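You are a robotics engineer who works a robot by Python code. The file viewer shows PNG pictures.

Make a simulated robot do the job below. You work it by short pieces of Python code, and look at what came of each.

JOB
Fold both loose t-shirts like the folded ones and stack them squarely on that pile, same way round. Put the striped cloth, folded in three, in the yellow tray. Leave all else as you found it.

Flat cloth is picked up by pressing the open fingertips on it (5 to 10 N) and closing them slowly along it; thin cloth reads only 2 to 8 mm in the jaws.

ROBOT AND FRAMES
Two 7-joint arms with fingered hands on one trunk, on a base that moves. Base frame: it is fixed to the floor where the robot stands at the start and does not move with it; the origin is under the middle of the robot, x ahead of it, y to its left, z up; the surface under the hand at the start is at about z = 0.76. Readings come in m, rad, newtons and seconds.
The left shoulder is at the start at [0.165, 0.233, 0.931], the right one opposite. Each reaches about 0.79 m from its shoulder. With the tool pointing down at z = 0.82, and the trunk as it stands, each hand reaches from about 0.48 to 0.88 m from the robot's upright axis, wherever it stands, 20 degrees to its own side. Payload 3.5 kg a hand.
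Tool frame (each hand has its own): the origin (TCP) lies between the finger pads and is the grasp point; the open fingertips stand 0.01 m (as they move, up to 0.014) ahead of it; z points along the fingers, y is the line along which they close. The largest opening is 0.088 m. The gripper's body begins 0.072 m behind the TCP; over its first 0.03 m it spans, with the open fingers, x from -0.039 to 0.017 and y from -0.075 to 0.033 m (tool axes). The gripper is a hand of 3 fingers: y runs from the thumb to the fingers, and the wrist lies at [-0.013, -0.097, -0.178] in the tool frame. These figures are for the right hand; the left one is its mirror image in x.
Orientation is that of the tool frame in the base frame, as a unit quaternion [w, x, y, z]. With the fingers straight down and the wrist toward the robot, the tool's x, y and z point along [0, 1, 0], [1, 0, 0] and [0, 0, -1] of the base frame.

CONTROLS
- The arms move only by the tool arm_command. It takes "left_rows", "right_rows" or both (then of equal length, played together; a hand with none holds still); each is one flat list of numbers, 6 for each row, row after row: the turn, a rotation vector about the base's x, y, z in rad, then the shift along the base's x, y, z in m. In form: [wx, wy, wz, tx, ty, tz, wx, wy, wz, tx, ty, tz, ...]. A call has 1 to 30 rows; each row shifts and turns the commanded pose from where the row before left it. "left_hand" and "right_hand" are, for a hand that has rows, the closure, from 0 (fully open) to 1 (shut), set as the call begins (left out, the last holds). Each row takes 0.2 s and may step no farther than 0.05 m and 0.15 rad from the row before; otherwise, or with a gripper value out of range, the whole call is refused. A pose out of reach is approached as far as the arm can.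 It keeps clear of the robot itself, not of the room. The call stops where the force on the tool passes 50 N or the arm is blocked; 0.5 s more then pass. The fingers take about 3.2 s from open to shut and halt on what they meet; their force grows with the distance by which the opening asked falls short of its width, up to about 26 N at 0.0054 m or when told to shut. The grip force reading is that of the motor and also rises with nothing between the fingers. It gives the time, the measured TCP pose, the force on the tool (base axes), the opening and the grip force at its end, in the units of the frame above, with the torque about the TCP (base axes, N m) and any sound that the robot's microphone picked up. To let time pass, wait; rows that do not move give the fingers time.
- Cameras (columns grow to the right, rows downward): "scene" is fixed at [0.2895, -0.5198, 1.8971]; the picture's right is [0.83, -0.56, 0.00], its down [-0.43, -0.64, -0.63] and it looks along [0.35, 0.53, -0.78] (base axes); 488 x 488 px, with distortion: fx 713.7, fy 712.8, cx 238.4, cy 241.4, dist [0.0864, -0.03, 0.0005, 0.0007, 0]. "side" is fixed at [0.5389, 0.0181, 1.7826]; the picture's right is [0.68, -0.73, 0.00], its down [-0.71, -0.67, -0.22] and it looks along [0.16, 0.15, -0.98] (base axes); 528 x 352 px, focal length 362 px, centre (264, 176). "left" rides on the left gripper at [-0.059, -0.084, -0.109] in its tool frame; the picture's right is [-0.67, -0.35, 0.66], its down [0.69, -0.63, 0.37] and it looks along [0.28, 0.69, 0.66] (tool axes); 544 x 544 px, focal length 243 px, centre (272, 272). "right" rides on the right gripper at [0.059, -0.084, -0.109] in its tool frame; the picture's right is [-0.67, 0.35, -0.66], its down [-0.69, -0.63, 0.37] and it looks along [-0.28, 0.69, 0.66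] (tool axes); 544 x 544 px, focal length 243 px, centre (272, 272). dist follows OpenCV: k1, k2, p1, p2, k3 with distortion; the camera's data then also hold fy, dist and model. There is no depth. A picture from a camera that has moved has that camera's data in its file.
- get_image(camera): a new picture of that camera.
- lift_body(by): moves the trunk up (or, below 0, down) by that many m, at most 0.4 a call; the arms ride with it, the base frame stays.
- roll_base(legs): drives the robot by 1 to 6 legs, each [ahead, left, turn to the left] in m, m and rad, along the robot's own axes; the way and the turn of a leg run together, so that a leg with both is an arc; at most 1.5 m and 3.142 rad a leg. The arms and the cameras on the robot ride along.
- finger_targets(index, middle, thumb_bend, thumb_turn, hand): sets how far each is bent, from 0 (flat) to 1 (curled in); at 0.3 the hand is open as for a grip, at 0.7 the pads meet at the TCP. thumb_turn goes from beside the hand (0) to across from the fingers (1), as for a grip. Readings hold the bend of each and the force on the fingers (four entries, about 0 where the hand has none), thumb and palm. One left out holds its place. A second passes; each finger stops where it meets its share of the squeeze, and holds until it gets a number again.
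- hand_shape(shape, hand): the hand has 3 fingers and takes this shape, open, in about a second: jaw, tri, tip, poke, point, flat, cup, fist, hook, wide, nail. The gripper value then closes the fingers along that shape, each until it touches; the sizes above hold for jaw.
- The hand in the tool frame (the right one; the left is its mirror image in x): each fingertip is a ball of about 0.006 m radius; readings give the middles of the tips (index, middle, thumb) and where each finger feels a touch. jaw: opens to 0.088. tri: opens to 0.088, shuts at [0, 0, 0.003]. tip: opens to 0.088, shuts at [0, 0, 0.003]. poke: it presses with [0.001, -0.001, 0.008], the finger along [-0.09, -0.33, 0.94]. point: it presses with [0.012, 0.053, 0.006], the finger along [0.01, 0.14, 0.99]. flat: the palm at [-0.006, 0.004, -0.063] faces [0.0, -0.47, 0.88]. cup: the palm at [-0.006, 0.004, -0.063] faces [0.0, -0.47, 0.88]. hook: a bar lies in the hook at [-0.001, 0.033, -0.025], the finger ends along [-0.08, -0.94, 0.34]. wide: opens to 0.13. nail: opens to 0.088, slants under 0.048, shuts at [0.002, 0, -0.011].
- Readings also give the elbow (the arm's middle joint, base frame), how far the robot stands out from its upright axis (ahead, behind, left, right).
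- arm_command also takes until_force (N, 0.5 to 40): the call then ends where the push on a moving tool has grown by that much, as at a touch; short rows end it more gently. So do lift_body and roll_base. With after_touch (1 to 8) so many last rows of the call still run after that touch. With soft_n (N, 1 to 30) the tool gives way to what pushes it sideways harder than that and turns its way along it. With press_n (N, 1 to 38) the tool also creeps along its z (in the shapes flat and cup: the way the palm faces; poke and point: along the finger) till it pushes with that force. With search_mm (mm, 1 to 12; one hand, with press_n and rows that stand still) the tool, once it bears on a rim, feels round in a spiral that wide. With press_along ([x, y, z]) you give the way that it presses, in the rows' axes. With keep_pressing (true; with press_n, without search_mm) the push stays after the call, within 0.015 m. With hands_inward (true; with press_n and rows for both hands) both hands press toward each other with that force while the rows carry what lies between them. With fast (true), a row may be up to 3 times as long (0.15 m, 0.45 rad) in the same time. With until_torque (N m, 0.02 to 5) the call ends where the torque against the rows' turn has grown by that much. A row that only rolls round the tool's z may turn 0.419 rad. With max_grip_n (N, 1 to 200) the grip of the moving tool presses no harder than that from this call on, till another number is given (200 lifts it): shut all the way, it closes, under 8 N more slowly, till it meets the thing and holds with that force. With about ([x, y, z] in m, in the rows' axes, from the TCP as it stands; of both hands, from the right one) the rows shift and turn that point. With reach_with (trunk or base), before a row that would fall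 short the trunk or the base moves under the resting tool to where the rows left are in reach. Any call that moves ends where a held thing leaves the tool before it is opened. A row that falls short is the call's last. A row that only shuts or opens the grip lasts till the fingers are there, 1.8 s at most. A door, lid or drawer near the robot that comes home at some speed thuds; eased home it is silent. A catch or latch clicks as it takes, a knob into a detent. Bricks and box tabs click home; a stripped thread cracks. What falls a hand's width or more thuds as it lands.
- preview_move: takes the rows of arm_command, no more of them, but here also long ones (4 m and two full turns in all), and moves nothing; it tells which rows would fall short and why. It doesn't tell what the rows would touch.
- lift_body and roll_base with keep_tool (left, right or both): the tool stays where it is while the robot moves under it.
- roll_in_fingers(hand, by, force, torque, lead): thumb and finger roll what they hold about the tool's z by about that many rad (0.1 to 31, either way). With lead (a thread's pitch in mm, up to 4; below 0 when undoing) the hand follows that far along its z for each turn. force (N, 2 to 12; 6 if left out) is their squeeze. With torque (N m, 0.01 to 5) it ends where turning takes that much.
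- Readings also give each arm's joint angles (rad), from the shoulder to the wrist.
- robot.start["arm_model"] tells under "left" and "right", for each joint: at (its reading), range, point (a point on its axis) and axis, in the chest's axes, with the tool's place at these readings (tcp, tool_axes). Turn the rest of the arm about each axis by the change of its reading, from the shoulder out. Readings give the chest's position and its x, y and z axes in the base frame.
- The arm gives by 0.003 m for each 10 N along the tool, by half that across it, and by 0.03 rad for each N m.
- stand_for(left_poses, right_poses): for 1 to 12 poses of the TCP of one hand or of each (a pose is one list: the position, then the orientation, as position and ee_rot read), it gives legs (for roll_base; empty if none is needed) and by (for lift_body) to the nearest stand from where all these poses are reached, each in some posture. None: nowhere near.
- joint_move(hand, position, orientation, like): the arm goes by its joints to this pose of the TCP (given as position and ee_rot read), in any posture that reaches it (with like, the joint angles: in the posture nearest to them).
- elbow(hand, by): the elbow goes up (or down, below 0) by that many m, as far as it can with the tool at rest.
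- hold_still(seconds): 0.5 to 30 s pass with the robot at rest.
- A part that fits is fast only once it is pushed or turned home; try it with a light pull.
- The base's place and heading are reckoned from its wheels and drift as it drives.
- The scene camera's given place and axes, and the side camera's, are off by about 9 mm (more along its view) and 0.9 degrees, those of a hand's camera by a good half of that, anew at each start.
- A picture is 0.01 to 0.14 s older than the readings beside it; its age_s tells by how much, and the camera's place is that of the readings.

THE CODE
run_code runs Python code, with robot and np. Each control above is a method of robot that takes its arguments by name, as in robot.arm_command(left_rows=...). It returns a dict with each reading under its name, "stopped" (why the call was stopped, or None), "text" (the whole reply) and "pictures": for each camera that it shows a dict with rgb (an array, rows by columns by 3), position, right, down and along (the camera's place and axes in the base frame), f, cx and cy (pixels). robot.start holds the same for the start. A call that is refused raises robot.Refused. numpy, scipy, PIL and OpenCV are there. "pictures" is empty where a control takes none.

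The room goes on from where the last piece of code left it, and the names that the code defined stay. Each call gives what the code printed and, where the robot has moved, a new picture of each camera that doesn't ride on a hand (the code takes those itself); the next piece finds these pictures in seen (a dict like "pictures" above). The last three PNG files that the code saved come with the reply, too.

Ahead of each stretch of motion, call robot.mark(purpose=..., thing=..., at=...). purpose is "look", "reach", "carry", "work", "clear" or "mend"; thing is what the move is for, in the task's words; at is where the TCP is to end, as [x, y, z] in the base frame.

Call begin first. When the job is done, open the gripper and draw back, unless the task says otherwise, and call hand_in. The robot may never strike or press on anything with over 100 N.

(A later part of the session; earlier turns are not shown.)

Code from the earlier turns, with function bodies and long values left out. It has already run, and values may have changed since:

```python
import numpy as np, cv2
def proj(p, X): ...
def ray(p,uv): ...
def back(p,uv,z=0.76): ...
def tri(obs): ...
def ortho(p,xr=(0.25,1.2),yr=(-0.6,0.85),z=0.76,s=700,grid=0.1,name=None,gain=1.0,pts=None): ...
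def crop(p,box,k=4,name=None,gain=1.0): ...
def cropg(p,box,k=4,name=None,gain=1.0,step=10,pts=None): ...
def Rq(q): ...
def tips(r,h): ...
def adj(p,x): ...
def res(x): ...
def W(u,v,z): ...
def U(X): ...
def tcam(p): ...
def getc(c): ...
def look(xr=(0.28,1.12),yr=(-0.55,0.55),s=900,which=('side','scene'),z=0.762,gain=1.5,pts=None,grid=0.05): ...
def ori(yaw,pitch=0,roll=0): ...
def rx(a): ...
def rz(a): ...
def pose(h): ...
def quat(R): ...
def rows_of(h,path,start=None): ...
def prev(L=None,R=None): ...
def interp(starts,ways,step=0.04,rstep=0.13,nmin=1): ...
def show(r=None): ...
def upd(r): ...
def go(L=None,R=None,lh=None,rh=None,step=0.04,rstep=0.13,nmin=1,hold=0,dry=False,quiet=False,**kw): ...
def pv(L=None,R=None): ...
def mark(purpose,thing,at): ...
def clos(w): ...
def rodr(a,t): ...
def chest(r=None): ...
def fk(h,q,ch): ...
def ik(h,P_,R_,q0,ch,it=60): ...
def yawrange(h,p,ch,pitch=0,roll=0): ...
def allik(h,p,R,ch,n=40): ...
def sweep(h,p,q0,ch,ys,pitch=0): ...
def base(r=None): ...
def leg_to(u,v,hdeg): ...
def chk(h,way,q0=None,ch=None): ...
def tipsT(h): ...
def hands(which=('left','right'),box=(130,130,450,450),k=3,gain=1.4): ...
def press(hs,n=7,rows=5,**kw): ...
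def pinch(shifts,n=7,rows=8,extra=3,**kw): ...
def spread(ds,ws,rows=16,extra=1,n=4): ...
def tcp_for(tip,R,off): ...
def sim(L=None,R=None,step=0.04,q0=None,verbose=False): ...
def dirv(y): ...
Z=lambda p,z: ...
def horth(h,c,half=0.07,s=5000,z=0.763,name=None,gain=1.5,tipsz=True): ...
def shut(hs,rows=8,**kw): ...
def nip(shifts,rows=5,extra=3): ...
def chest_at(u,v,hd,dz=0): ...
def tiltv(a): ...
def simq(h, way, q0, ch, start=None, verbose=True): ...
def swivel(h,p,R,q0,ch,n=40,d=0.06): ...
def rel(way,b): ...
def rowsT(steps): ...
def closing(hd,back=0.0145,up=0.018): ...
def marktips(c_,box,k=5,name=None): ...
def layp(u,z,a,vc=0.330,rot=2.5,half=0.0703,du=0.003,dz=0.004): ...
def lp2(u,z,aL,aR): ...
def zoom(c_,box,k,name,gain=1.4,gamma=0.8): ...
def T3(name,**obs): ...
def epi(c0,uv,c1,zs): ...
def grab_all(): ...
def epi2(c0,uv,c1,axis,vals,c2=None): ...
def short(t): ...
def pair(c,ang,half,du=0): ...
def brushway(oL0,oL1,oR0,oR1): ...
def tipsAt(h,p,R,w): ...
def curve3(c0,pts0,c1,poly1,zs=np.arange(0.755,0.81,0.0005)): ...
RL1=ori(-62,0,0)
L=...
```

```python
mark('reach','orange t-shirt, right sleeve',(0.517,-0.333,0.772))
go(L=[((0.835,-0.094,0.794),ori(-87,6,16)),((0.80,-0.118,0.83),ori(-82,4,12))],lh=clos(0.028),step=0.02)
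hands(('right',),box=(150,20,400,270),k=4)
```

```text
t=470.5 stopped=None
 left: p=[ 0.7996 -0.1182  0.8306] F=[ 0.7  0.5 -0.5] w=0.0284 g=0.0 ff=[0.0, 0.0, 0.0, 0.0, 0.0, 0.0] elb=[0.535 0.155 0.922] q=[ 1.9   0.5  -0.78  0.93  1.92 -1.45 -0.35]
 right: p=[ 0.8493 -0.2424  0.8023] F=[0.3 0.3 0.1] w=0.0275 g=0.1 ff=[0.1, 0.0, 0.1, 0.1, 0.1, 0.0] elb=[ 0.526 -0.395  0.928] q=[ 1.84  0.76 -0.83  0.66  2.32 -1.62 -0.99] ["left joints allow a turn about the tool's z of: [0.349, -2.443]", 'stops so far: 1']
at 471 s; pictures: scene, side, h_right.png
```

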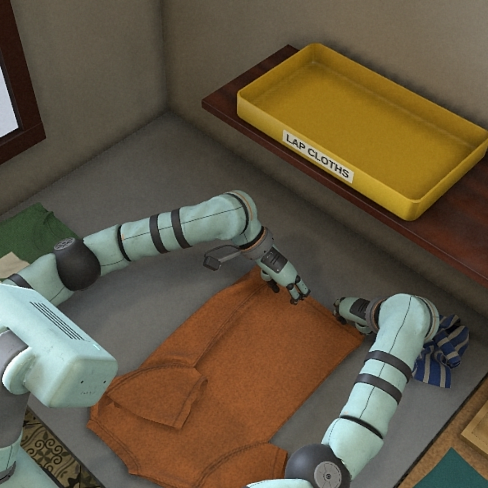

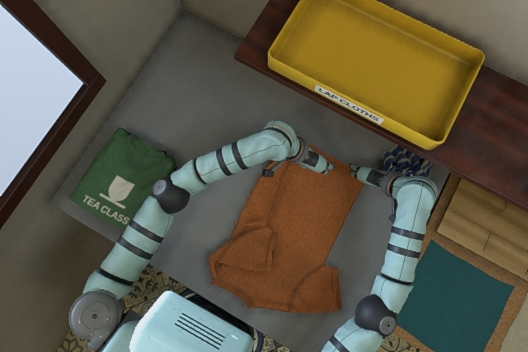

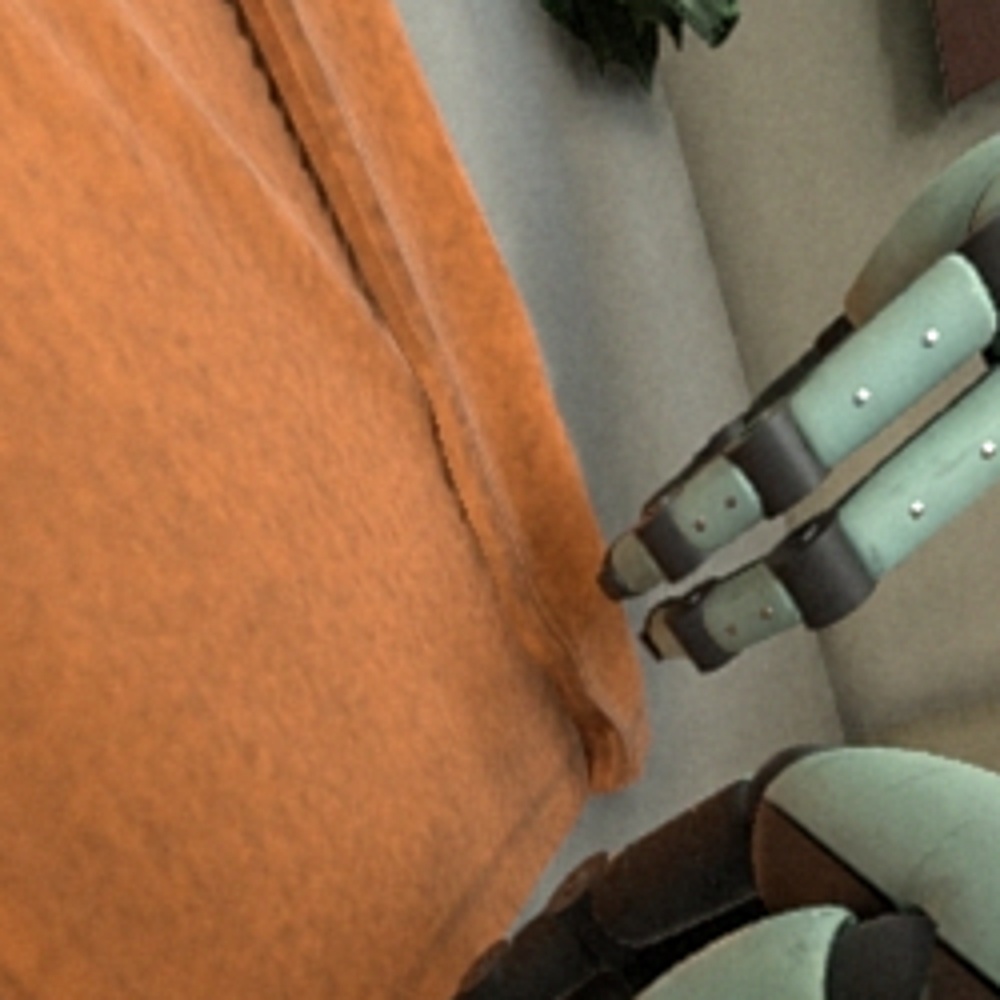

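```python
RL1=ori(-58,0,0)
L=[((0.66,-0.20,0.84),ori(-70,0,4)),((0.56,-0.28,0.82),ori(-62,0,0)),((0.517,-0.3335,0.796),RL1)]
sim(L=L)
go(L=L)
horth('left',(0.52,-0.33),half=0.06)
horth('right',(0.85,-0.235),half=0.06)
look((0.33,0.98),(-0.47,0.2),s=1400,which=('side',))
```

```text
left: maxerr 0.000 elbow zmin 0.919 v[0.04,0.17] end [0.52 0.04 0.95] wrist zmin 0.97 zmax 1.02 umax 0.73 vmax -0.03 qend [ 2.1   0.17 -1.2   1.54  1.53 -1.45  1.28] q4[1.07,1.61]
11 rows: every row is in reach
t=473.3 stopped=None
 left: p=[ 0.5161 -0.3337  0.7954] F=[1.2 2.  0.6] w=0.0286 g=0.1 ff=[0.1, 0.0, 0.0, 0.0, 0.0, 0.0] elb=[0.513 0.038 0.954] q=[ 2.13  0.17 -1.21  1.54  1.55 -1.44  1.3 ]
 right: p=[ 0.8492 -0.2423  0.8026] F=[0.3 0.  0.3] w=0.0275 g=0.0 ff=[0.1, 0.0, 0.0, 0.0, 0.0, 0.0] elb=[ 0.527 -0.394  0.929] q=[ 1.85  0.76 -0.83  0.66  2.32 -1.62 -0.99] ["left joints allow a turn about the tool's z of: [1.222, -0.175]", 'stops so far: 1']
at 473 s; pictures: scene, side, h_left.png, h_right.png, o_side.png
```

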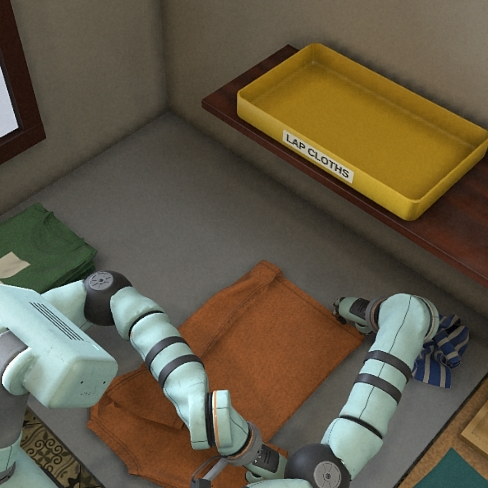

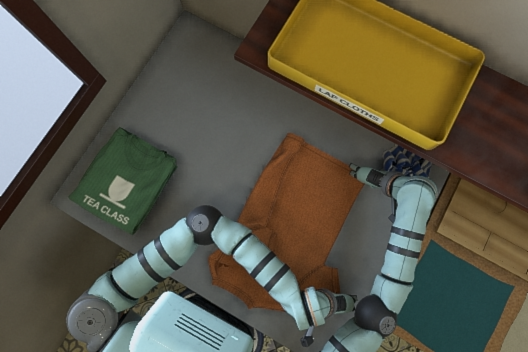

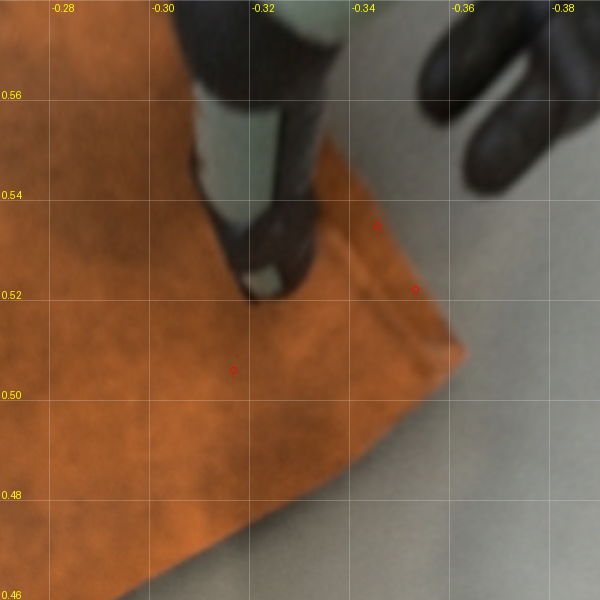

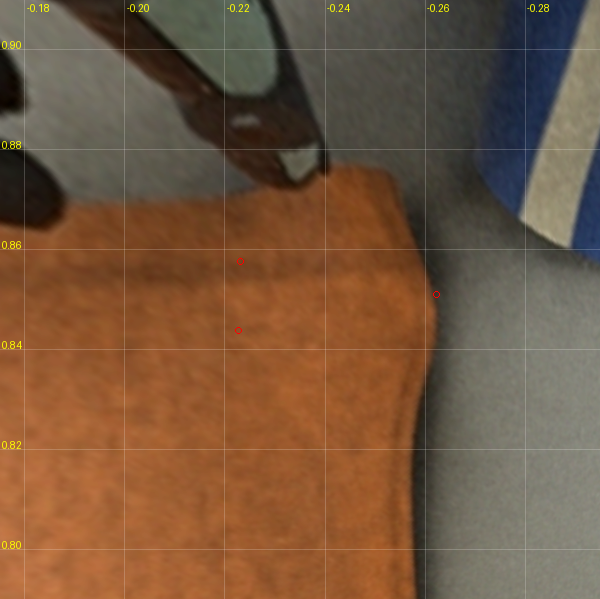

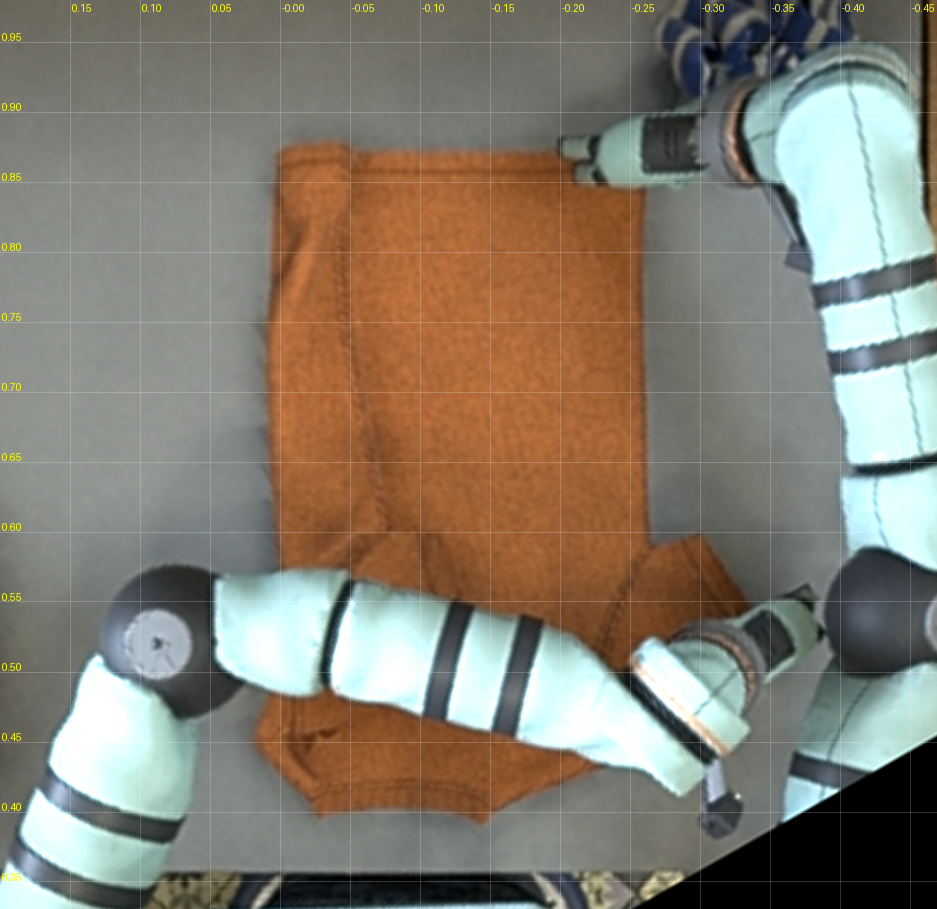

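```python
mark('reach','orange t-shirt, right sleeve and hem corner',(0.518,-0.3355,0.771))
RR1=ori(92,3,-18)
go(L=[((0.518,-0.3355,0.7715),RL1)],R=[((0.849,-0.2455,0.7725),RR1)],step=0.012,press_n=7,press_along=[0,0,-1],hold=3)
pinch({'left':(-0.0058,0.0093),'right':(0,0.011)})
hands(box=(180,180,450,450),k=3)
```

```text
t=475.0 stopped=None
 left: p=[ 0.5175 -0.3351  0.7712] F=[ 0.1 -0.   6.9] w=0.0266 g=0.0 ff=[0.0, 0.1, 0.0, 0.0, 0.0, 0.0] elb=[0.514 0.038 0.937] q=[ 2.08  0.16 -1.24  1.54  1.48 -1.41  1.29]
 right: p=[ 0.8485 -0.2462  0.7728] F=[-0.5  0.4  1.5] w=0.0275 g=0.0 ff=[0.0, 0.0, 0.0, 0.1, 0.1, 0.0] elb=[ 0.524 -0.402  0.91 ] q=[ 1.78  0.76 -0.82  0.69  2.29 -1.56 -1.03] ["left joints allow a turn about the tool's z of: [1.222, -0.175]", "right joints allow a turn about the tool's z of: [2.443, 0.0]", 'stops so far: 1']
t=477.3 stopped=None
 left: p=[ 0.5109 -0.3255  0.7712] F=[ 0.1 -1.8  5.9] w=0.0000 g=26.5 ff=[0.1, 0.1, 0.0, 0.0, 0.0, 0.0] elb=[0.517 0.047 0.938] q=[ 2.07  0.18 -1.25  1.6   1.47 -1.42  1.33]
 right: p=[ 0.848  -0.2356  0.7724] F=[-1.7 -0.8  5.9] w=0.0000 g=25.6 ff=[0.0, 0.0, 0.0, 0.0, 0.0, 0.1] elb=[ 0.525 -0.397  0.909] q=[ 1.78  0.74 -0.82  0.7   2.27 -1.54 -1.02] ["left joints allow a turn about the tool's z of: [1.222, -0.175]", "right joints allow a turn about the tool's z of: [2.269, 0.0]", 'stops so far: 1']
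at 478 s; pictures: scene, side, h_left.png, h_right.png
```

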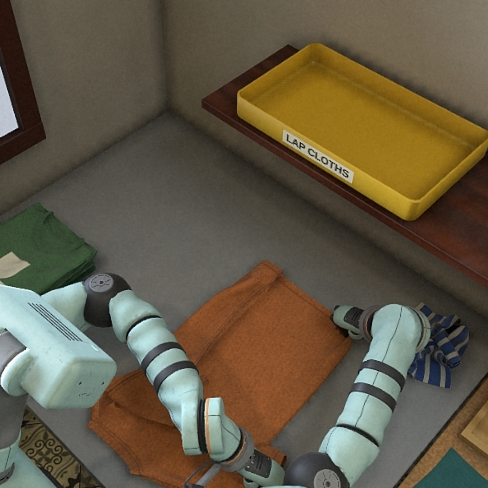

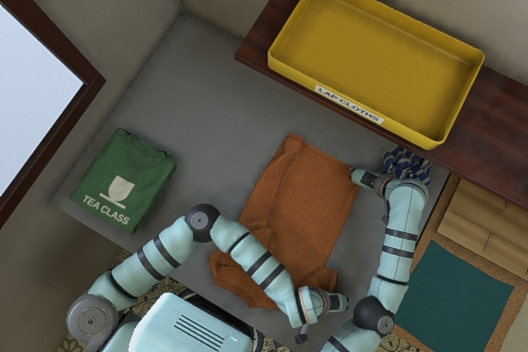

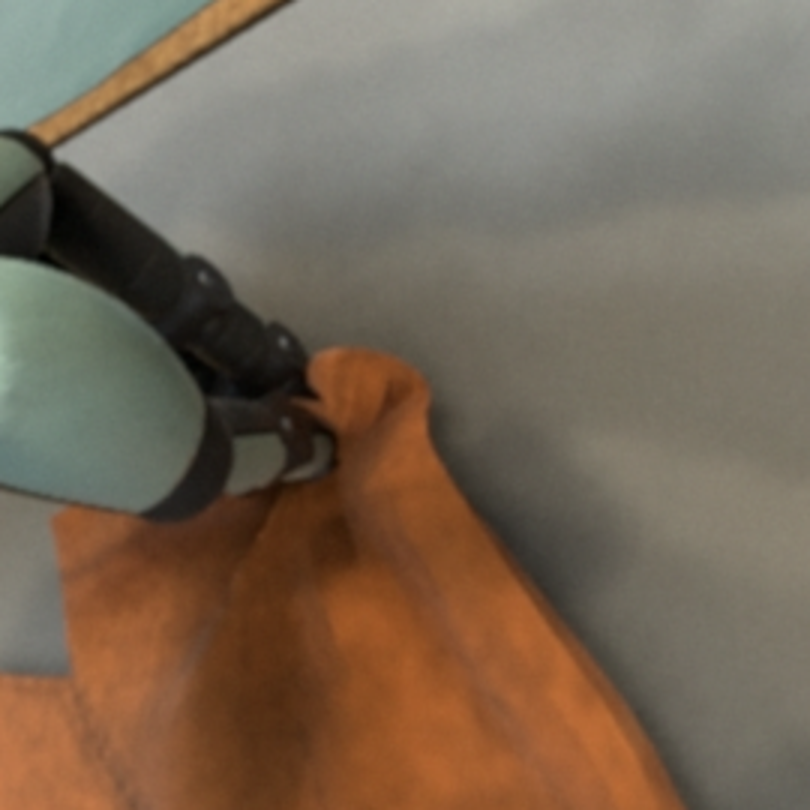

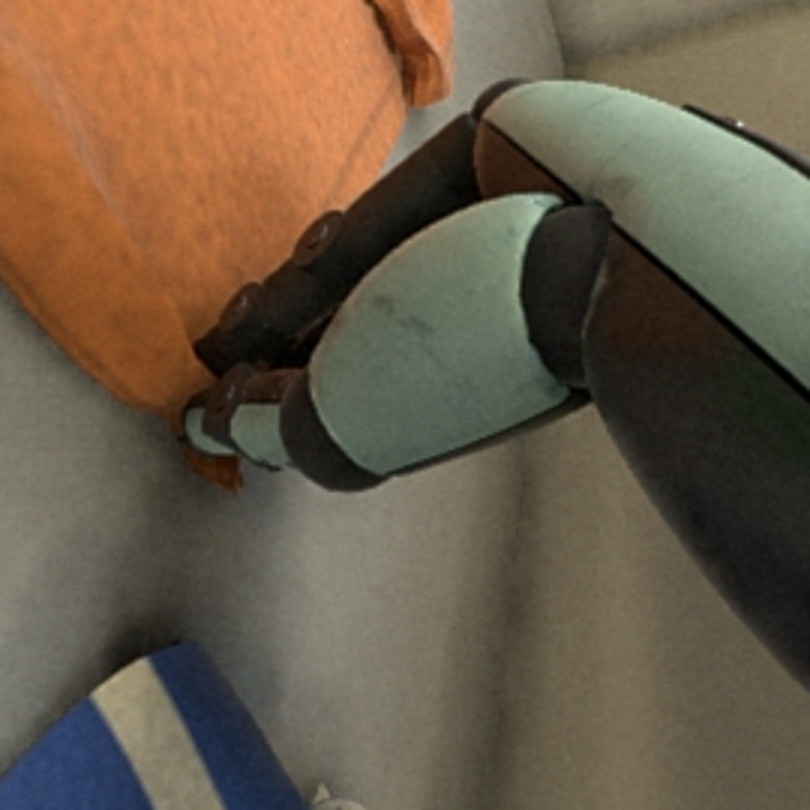

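```python
vf=-0.188
def arcR(th):
    t=th/180; a=np.radians(th)
    L=((0.511,vf-0.136*np.cos(a),0.772+0.118*np.sin(a)+0.015*t),ori(-58-42*t,12*t,0))
    R=((0.848+0.002*t,vf-0.047*np.cos(a),0.773+0.042*np.sin(a)+0.010*t),ori(92,3-21*t,-18-4*t))
    return L,R
ths=[20,45,70,95,120,145,165,180]
L=[arcR(t)[0] for t in ths]; R=[arcR(t)[1] for t in ths]
sim(L=L,R=R)
```

```text
left: maxerr 0.000 elbow zmin 0.837 v[0.05,0.33] end [0.46 0.33 0.84] wrist zmin 0.94 zmax 1.06 umax 0.55 vmax 0.08 qend [ 1.35  0.97 -0.64  2.16  2.16 -1.38 -0.02] q4[1.61,2.18]
 right: maxerr 0.000 elbow zmin 0.914 v[-0.39,-0.31] end [ 0.54 -0.31  0.94] wrist zmin 0.95 zmax 1.00 umax 0.81 vmax -0.18 qend [ 1.98  0.52 -1.09  0.69  1.92 -1.43 -0.68] q4[0.65,0.70]
15 rows: left hand would fall short: row 2, 3 (row 2: the arm would meet the other arm; short by 0.007 m and 0.017 rad; another posture of the arm reaches the last pose; with reach_with the robot looks for a place from which the rows are in reach)
at 479 s; pictures: scene, side
```

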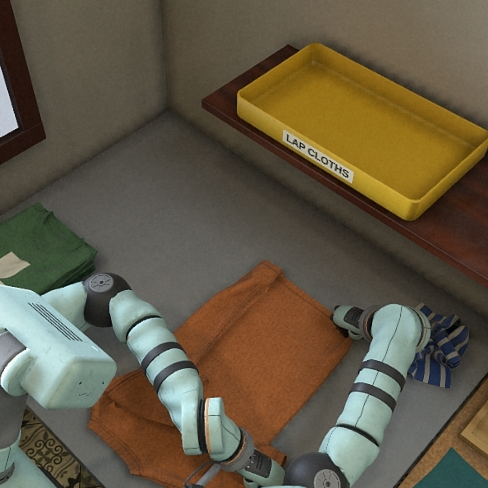

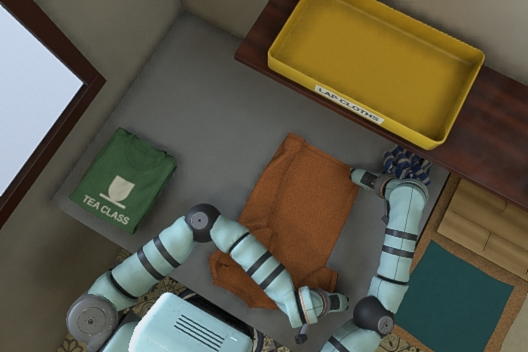

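```python
mark('work','orange t-shirt, right side fold',(0.511,-0.055,0.787))
upd(robot.elbow(hand='left',by=0.08)); show()
def arcR(th):
    t=th/180; a=np.radians(th)
    sh=0.016*np.exp(-((th-35)/25)**2)
    L=((0.511,vf-0.136*np.cos(a)+sh,0.772+0.118*np.sin(a)+0.015*t-0.3*sh),ori(-58-40*t,12*t,0))
    R=((0.848+0.002*t,vf-0.047*np.cos(a),0.773+0.042*np.sin(a)+0.010*t),ori(92,3-21*t**1.5,-18-4*t))
    return L,R
L=[arcR(t)[0] for t in ths]; R=[arcR(t)[1] for t in ths]
sim(L=L,R=R)
```

```text
t=480.3 stopped=None
 left: p=[ 0.511  -0.3254  0.7711] F=[-0.   0.3  5.7] w=0.0000 g=26.4 ff=[0.1, 0.1, 0.0, 0.1, 0.0, 0.1] elb=[0.505 0.041 1.016] q=[ 2.34  0.24 -1.52  1.61  1.55 -1.08  1.35]
 right: p=[ 0.8476 -0.2353  0.7722] F=[-0.1 -1.1  8.3] w=0.0000 g=26.1 ff=[0.0, 0.0, 0.0, 0.0, 0.0, 0.0] elb=[ 0.525 -0.397  0.909] q=[ 1.78  0.74 -0.82  0.7   2.27 -1.53 -1.03] ['stops so far: 1']
 left: maxerr 0.000 elbow zmin 0.927 v[0.06,0.35] end [0.46 0.35 0.93] wrist zmin 0.94 zmax 1.06 umax 0.54 vmax 0.08 qend [ 1.66  1.19 -1.06  2.19  2.19 -0.96 -0.22] q4[1.64,2.21]
 right: maxerr 0.000 elbow zmin 0.915 v[-0.39,-0.31] end [ 0.54 -0.31  0.94] wrist zmin 0.95 zmax 1.00 umax 0.81 vmax -0.18 qend [ 1.98  0.51 -1.1   0.68  1.92 -1.42 -0.69] q4[0.63,0.69]
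15 rows: every row is in reach
at 480 s; pictures: scene, side
```

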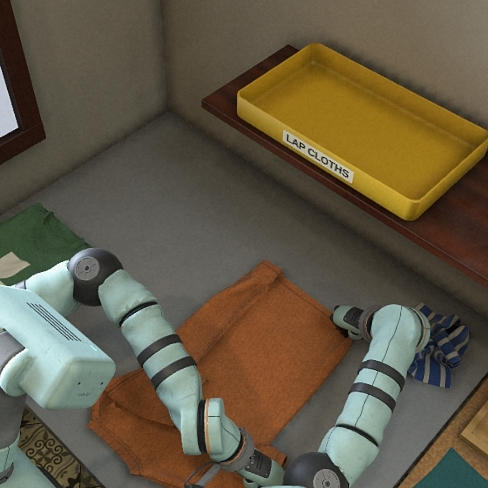

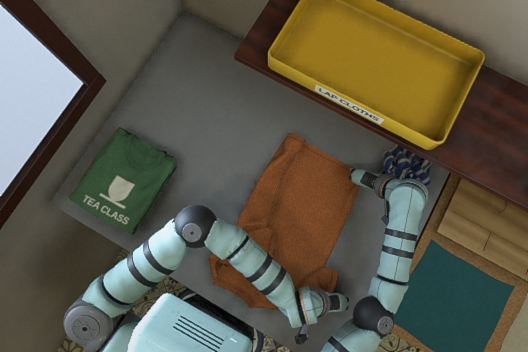

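```python
go(L=L[:6],R=R[:6],step=0.025)
look((0.33,0.98),(-0.47,0.2),s=1400)
hands(('left',),box=(60,60,540,540),k=2)
```

```text
t=485.9 stopped=None
 left: p=[ 0.5138 -0.0771  0.8494] F=[ 0.2 -0.1  0.2] w=0.0000 g=26.3 ff=[0.0, 0.0, 0.0, 0.0, 0.0, 0.0] elb=[0.473 0.329 0.976] q=[ 1.91  1.17 -1.08  2.21  2.14 -1.    0.18]
 right: p=[ 0.8504 -0.1482  0.8023] F=[0.7 0.  0.4] w=0.0000 g=26.5 ff=[0.1, 0.0, 0.1, 0.0, 0.0, 0.0] elb=[ 0.536 -0.336  0.943] q=[ 1.96  0.59 -1.    0.76  1.98 -1.48 -0.7 ] ["left joints allow a turn about the tool's z of: [1.047, -2.269]", "right joints allow a turn about the tool's z of: [2.793, -0.175]", 'stops so far: 1']
at 487 s; pictures: scene, side, o_side.png, o_scene.png, h_left.png
```

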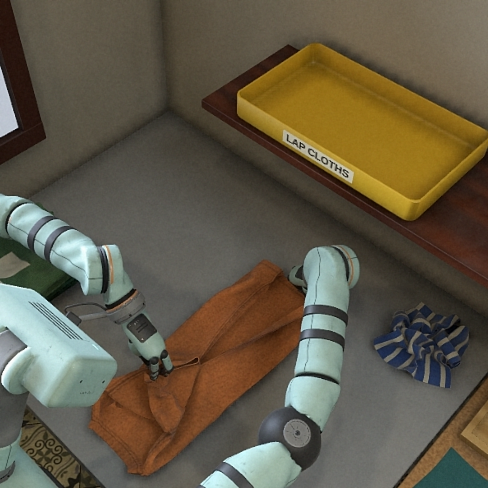

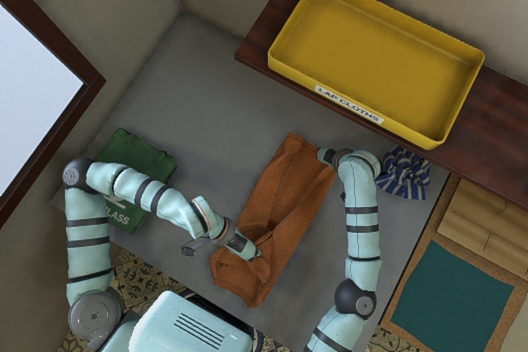

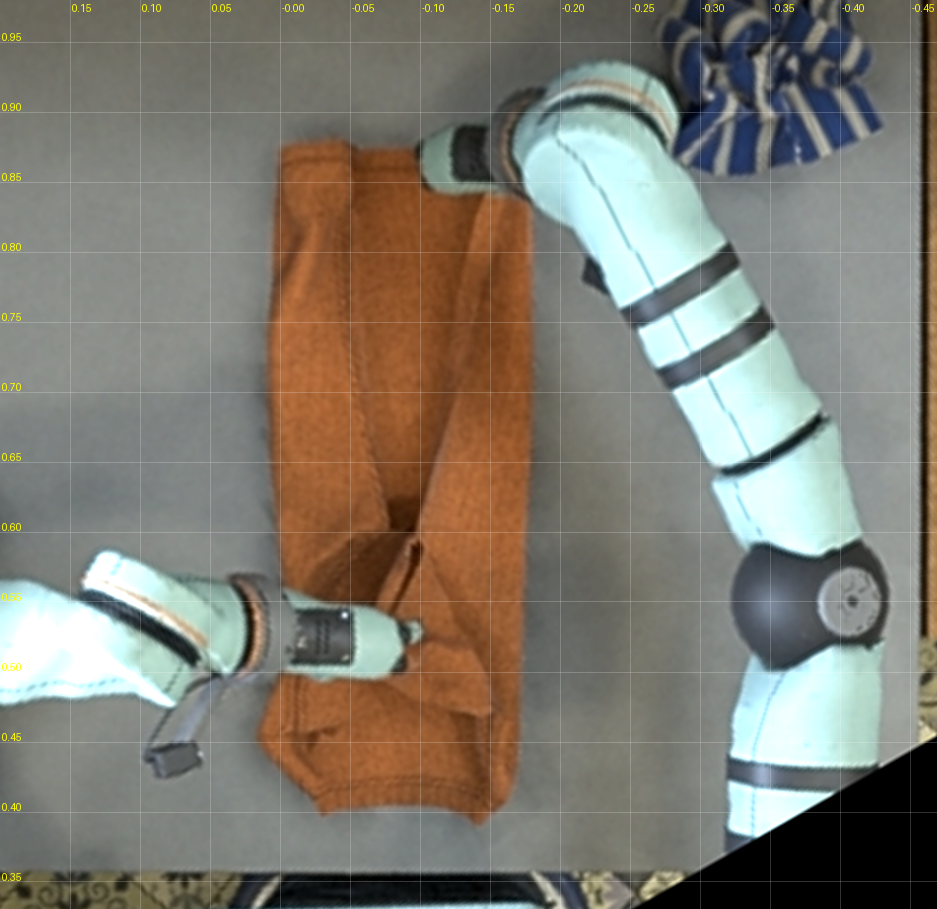

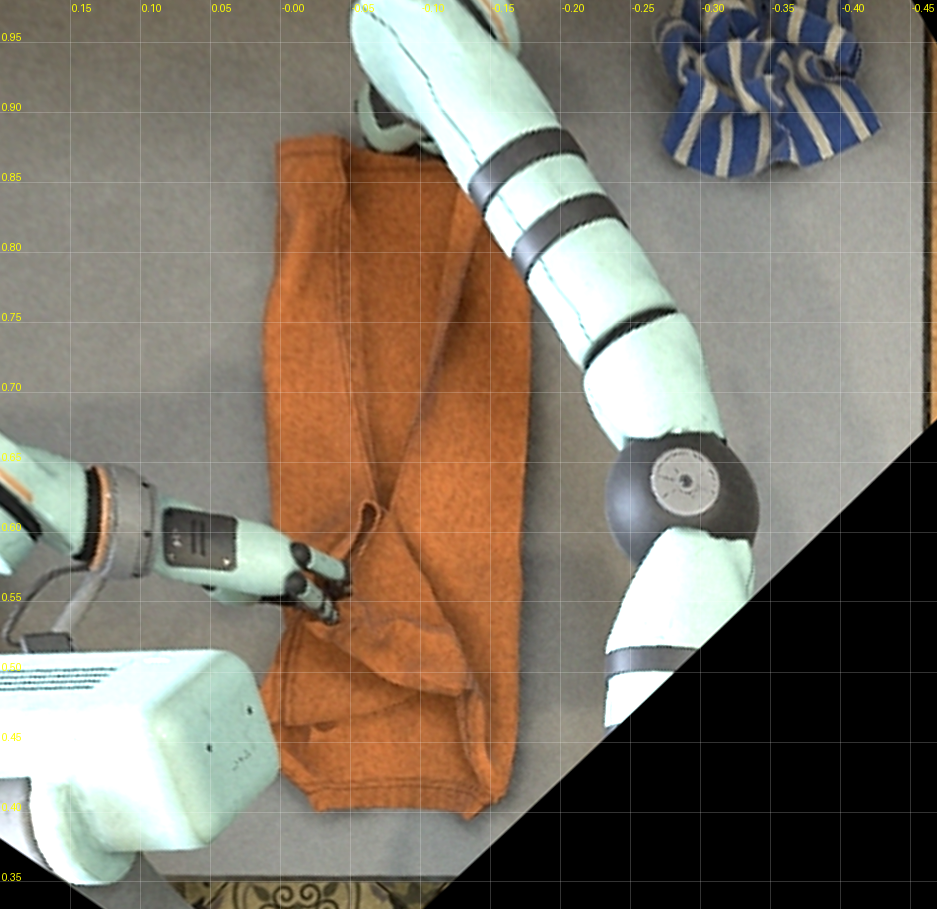

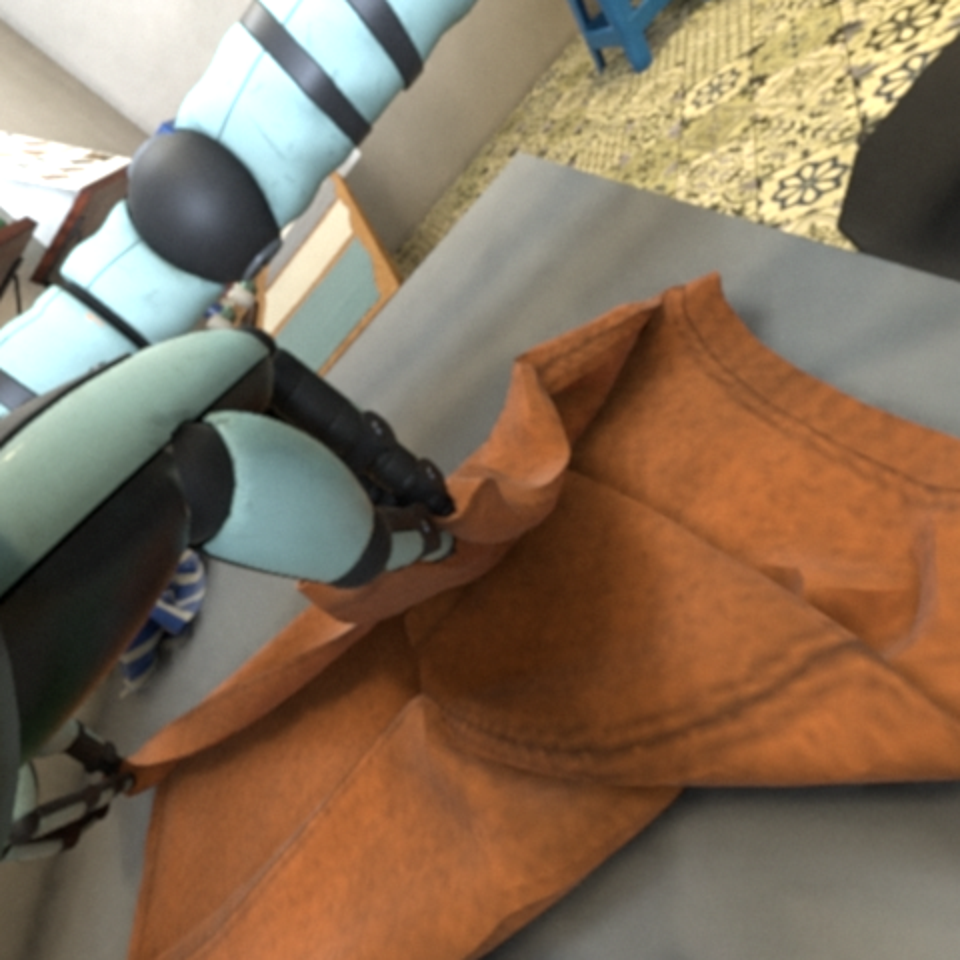

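```python
L=[((0.511,-0.078,0.82),ori(-94,12,0)),((0.510,-0.074,0.790),ori(-97,14,0))]
R=[((0.850,-0.151,0.793),ori(92,-15,-21)),((0.851,-0.150,0.783),ori(92,-18,-22))]
go(L=L,R=R,step=0.015)
look((0.33,0.98),(-0.47,0.2),s=1400)
hands(box=(60,60,540,540),k=2)
```

```text
t=489.0 stopped=None
 left: p=[ 0.5104 -0.0736  0.7901] F=[-0.5 -0.5  0.8] w=0.0000 g=25.6 ff=[0.1, 0.0, 0.0, 0.0, 0.0, 0.0] elb=[0.468 0.339 0.925] q=[ 1.69  1.14 -1.07  2.2   2.11 -0.91 -0.13]
 right: p=[ 0.8524 -0.1511  0.7826] F=[-0.   1.2  1.1] w=0.0000 g=25.9 ff=[0.1, 0.0, 0.0, 0.0, 0.0, 0.1] elb=[ 0.536 -0.331  0.939] q=[ 1.95  0.57 -1.05  0.77  1.89 -1.45 -0.65] ["left joints allow a turn about the tool's z of: [1.222, -1.92]", "right joints allow a turn about the tool's z of: [2.618, -0.175]", 'stops so far: 1']
at 489 s; pictures: scene, side, o_scene.png, h_left.png, h_right.png
```

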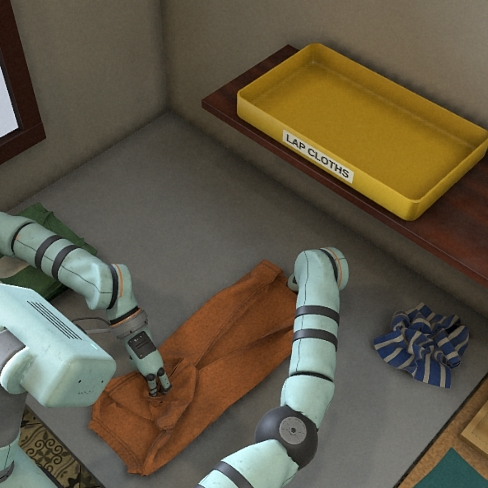

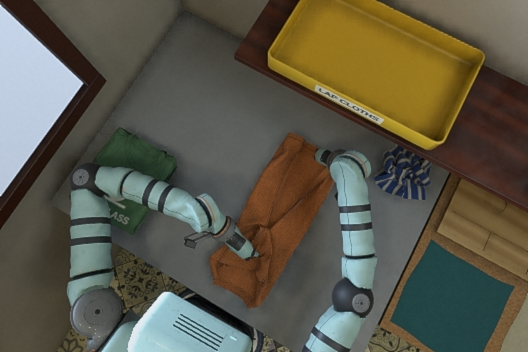

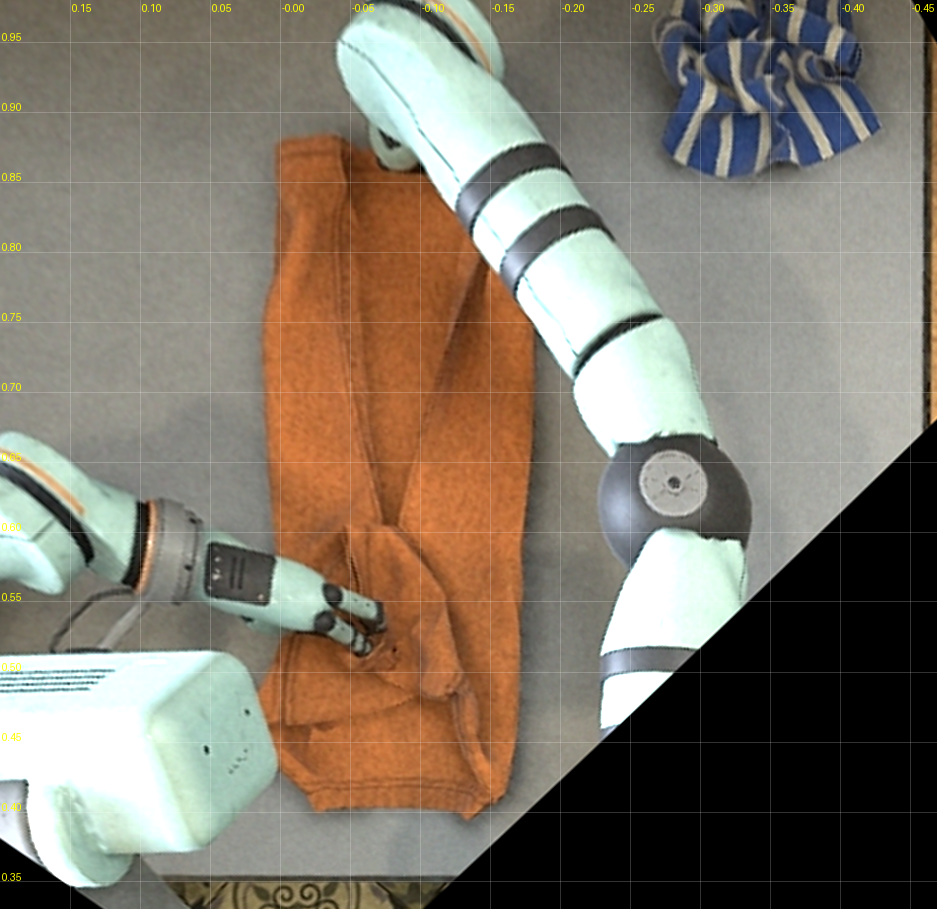

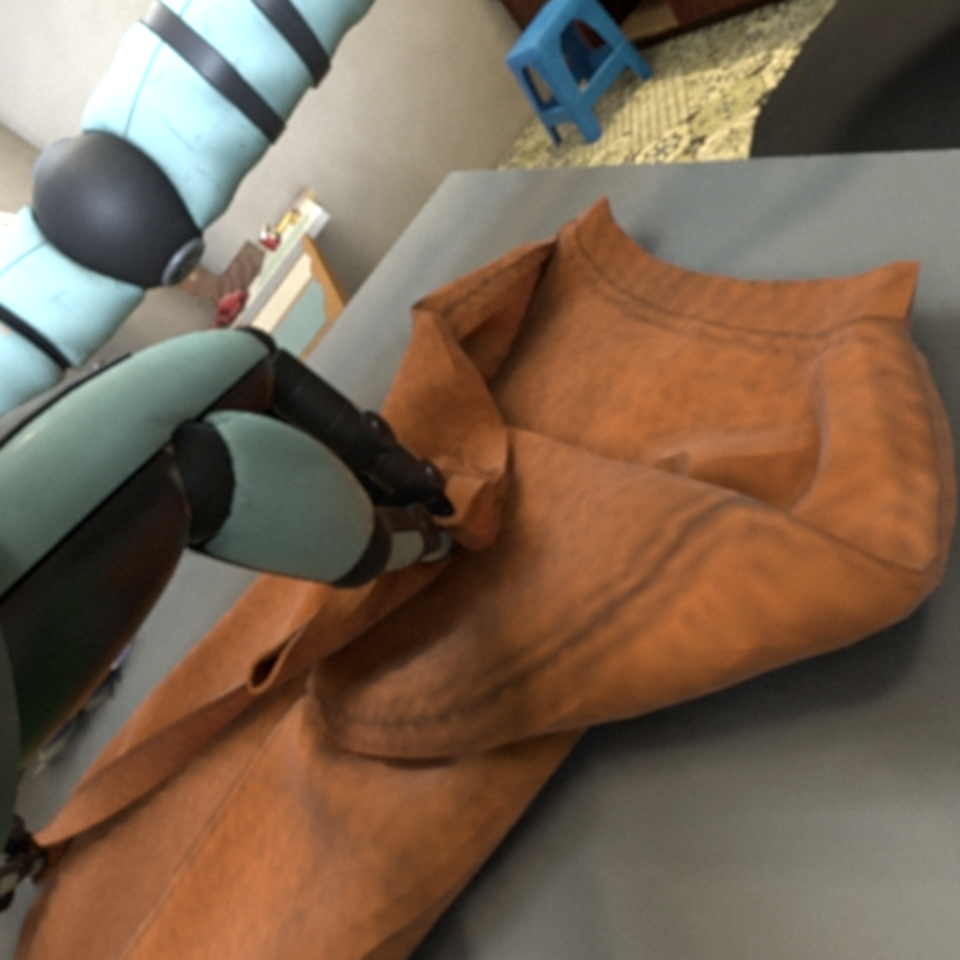

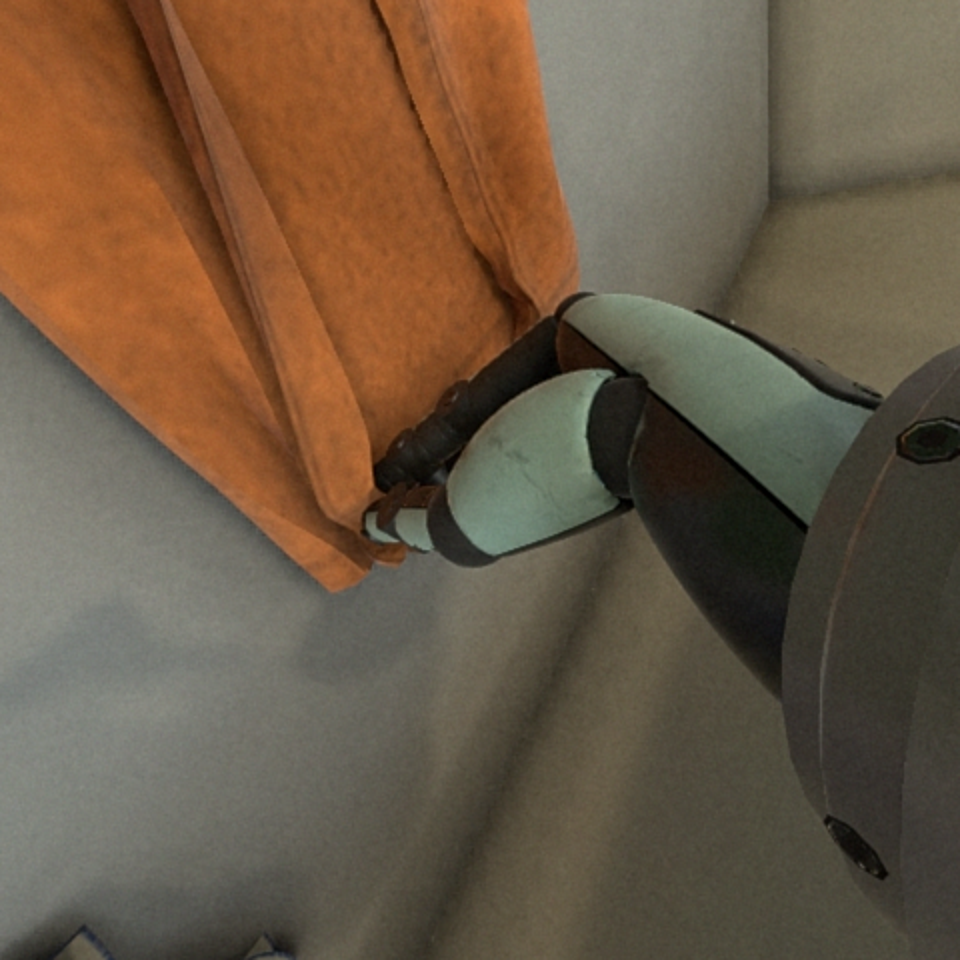

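```python
go(L=[((0.508,-0.040,0.790),ori(-97,16,0))],R=[((0.851,-0.144,0.783),ori(92,-18,-22))],step=0.012,quiet=True)
mark('clear','orange t-shirt, right side fold',(0.508,-0.022,0.790))
go(L=[((0.508,-0.020,0.790),ori(-97,0,0))],R=[((0.851,-0.122,0.784),ori(92,4,-19))],lh=clos(0.04),rh=clos(0.042),nmin=8)
look((0.33,0.98),(-0.47,0.2),s=1400,which=('scene',))
hands(box=(100,100,500,500),k=2)
```

```text
t=492.8 stopped=None
 left: p=[ 0.5086 -0.0204  0.7904] F=[ 0.2 -0.1 -0.4] w=0.0400 g=0.0 ff=[0.1, 0.0, 0.0, 0.1, 0.0, 0.1] elb=[0.456 0.352 0.958] q=[ 1.79  1.24 -1.11  2.24  2.21 -1.15 -0.02]
 right: p=[ 0.8509 -0.1218  0.7843] F=[-0.6  0.4 -0.3] w=0.0422 g=0.1 ff=[0.1, 0.1, 0.0, 0.1, 0.0, 0.0] elb=[ 0.536 -0.327  0.918] q=[ 1.87  0.52 -0.82  0.61  2.12 -1.44 -0.94] ["left joints allow a turn about the tool's z of: [1.047, -0.873]", "right joints allow a turn about the tool's z of: [2.967, 0.0]", 'stops so far: 1']
at 493 s; pictures: scene, side, o_scene.png, h_left.png, h_right.png
```

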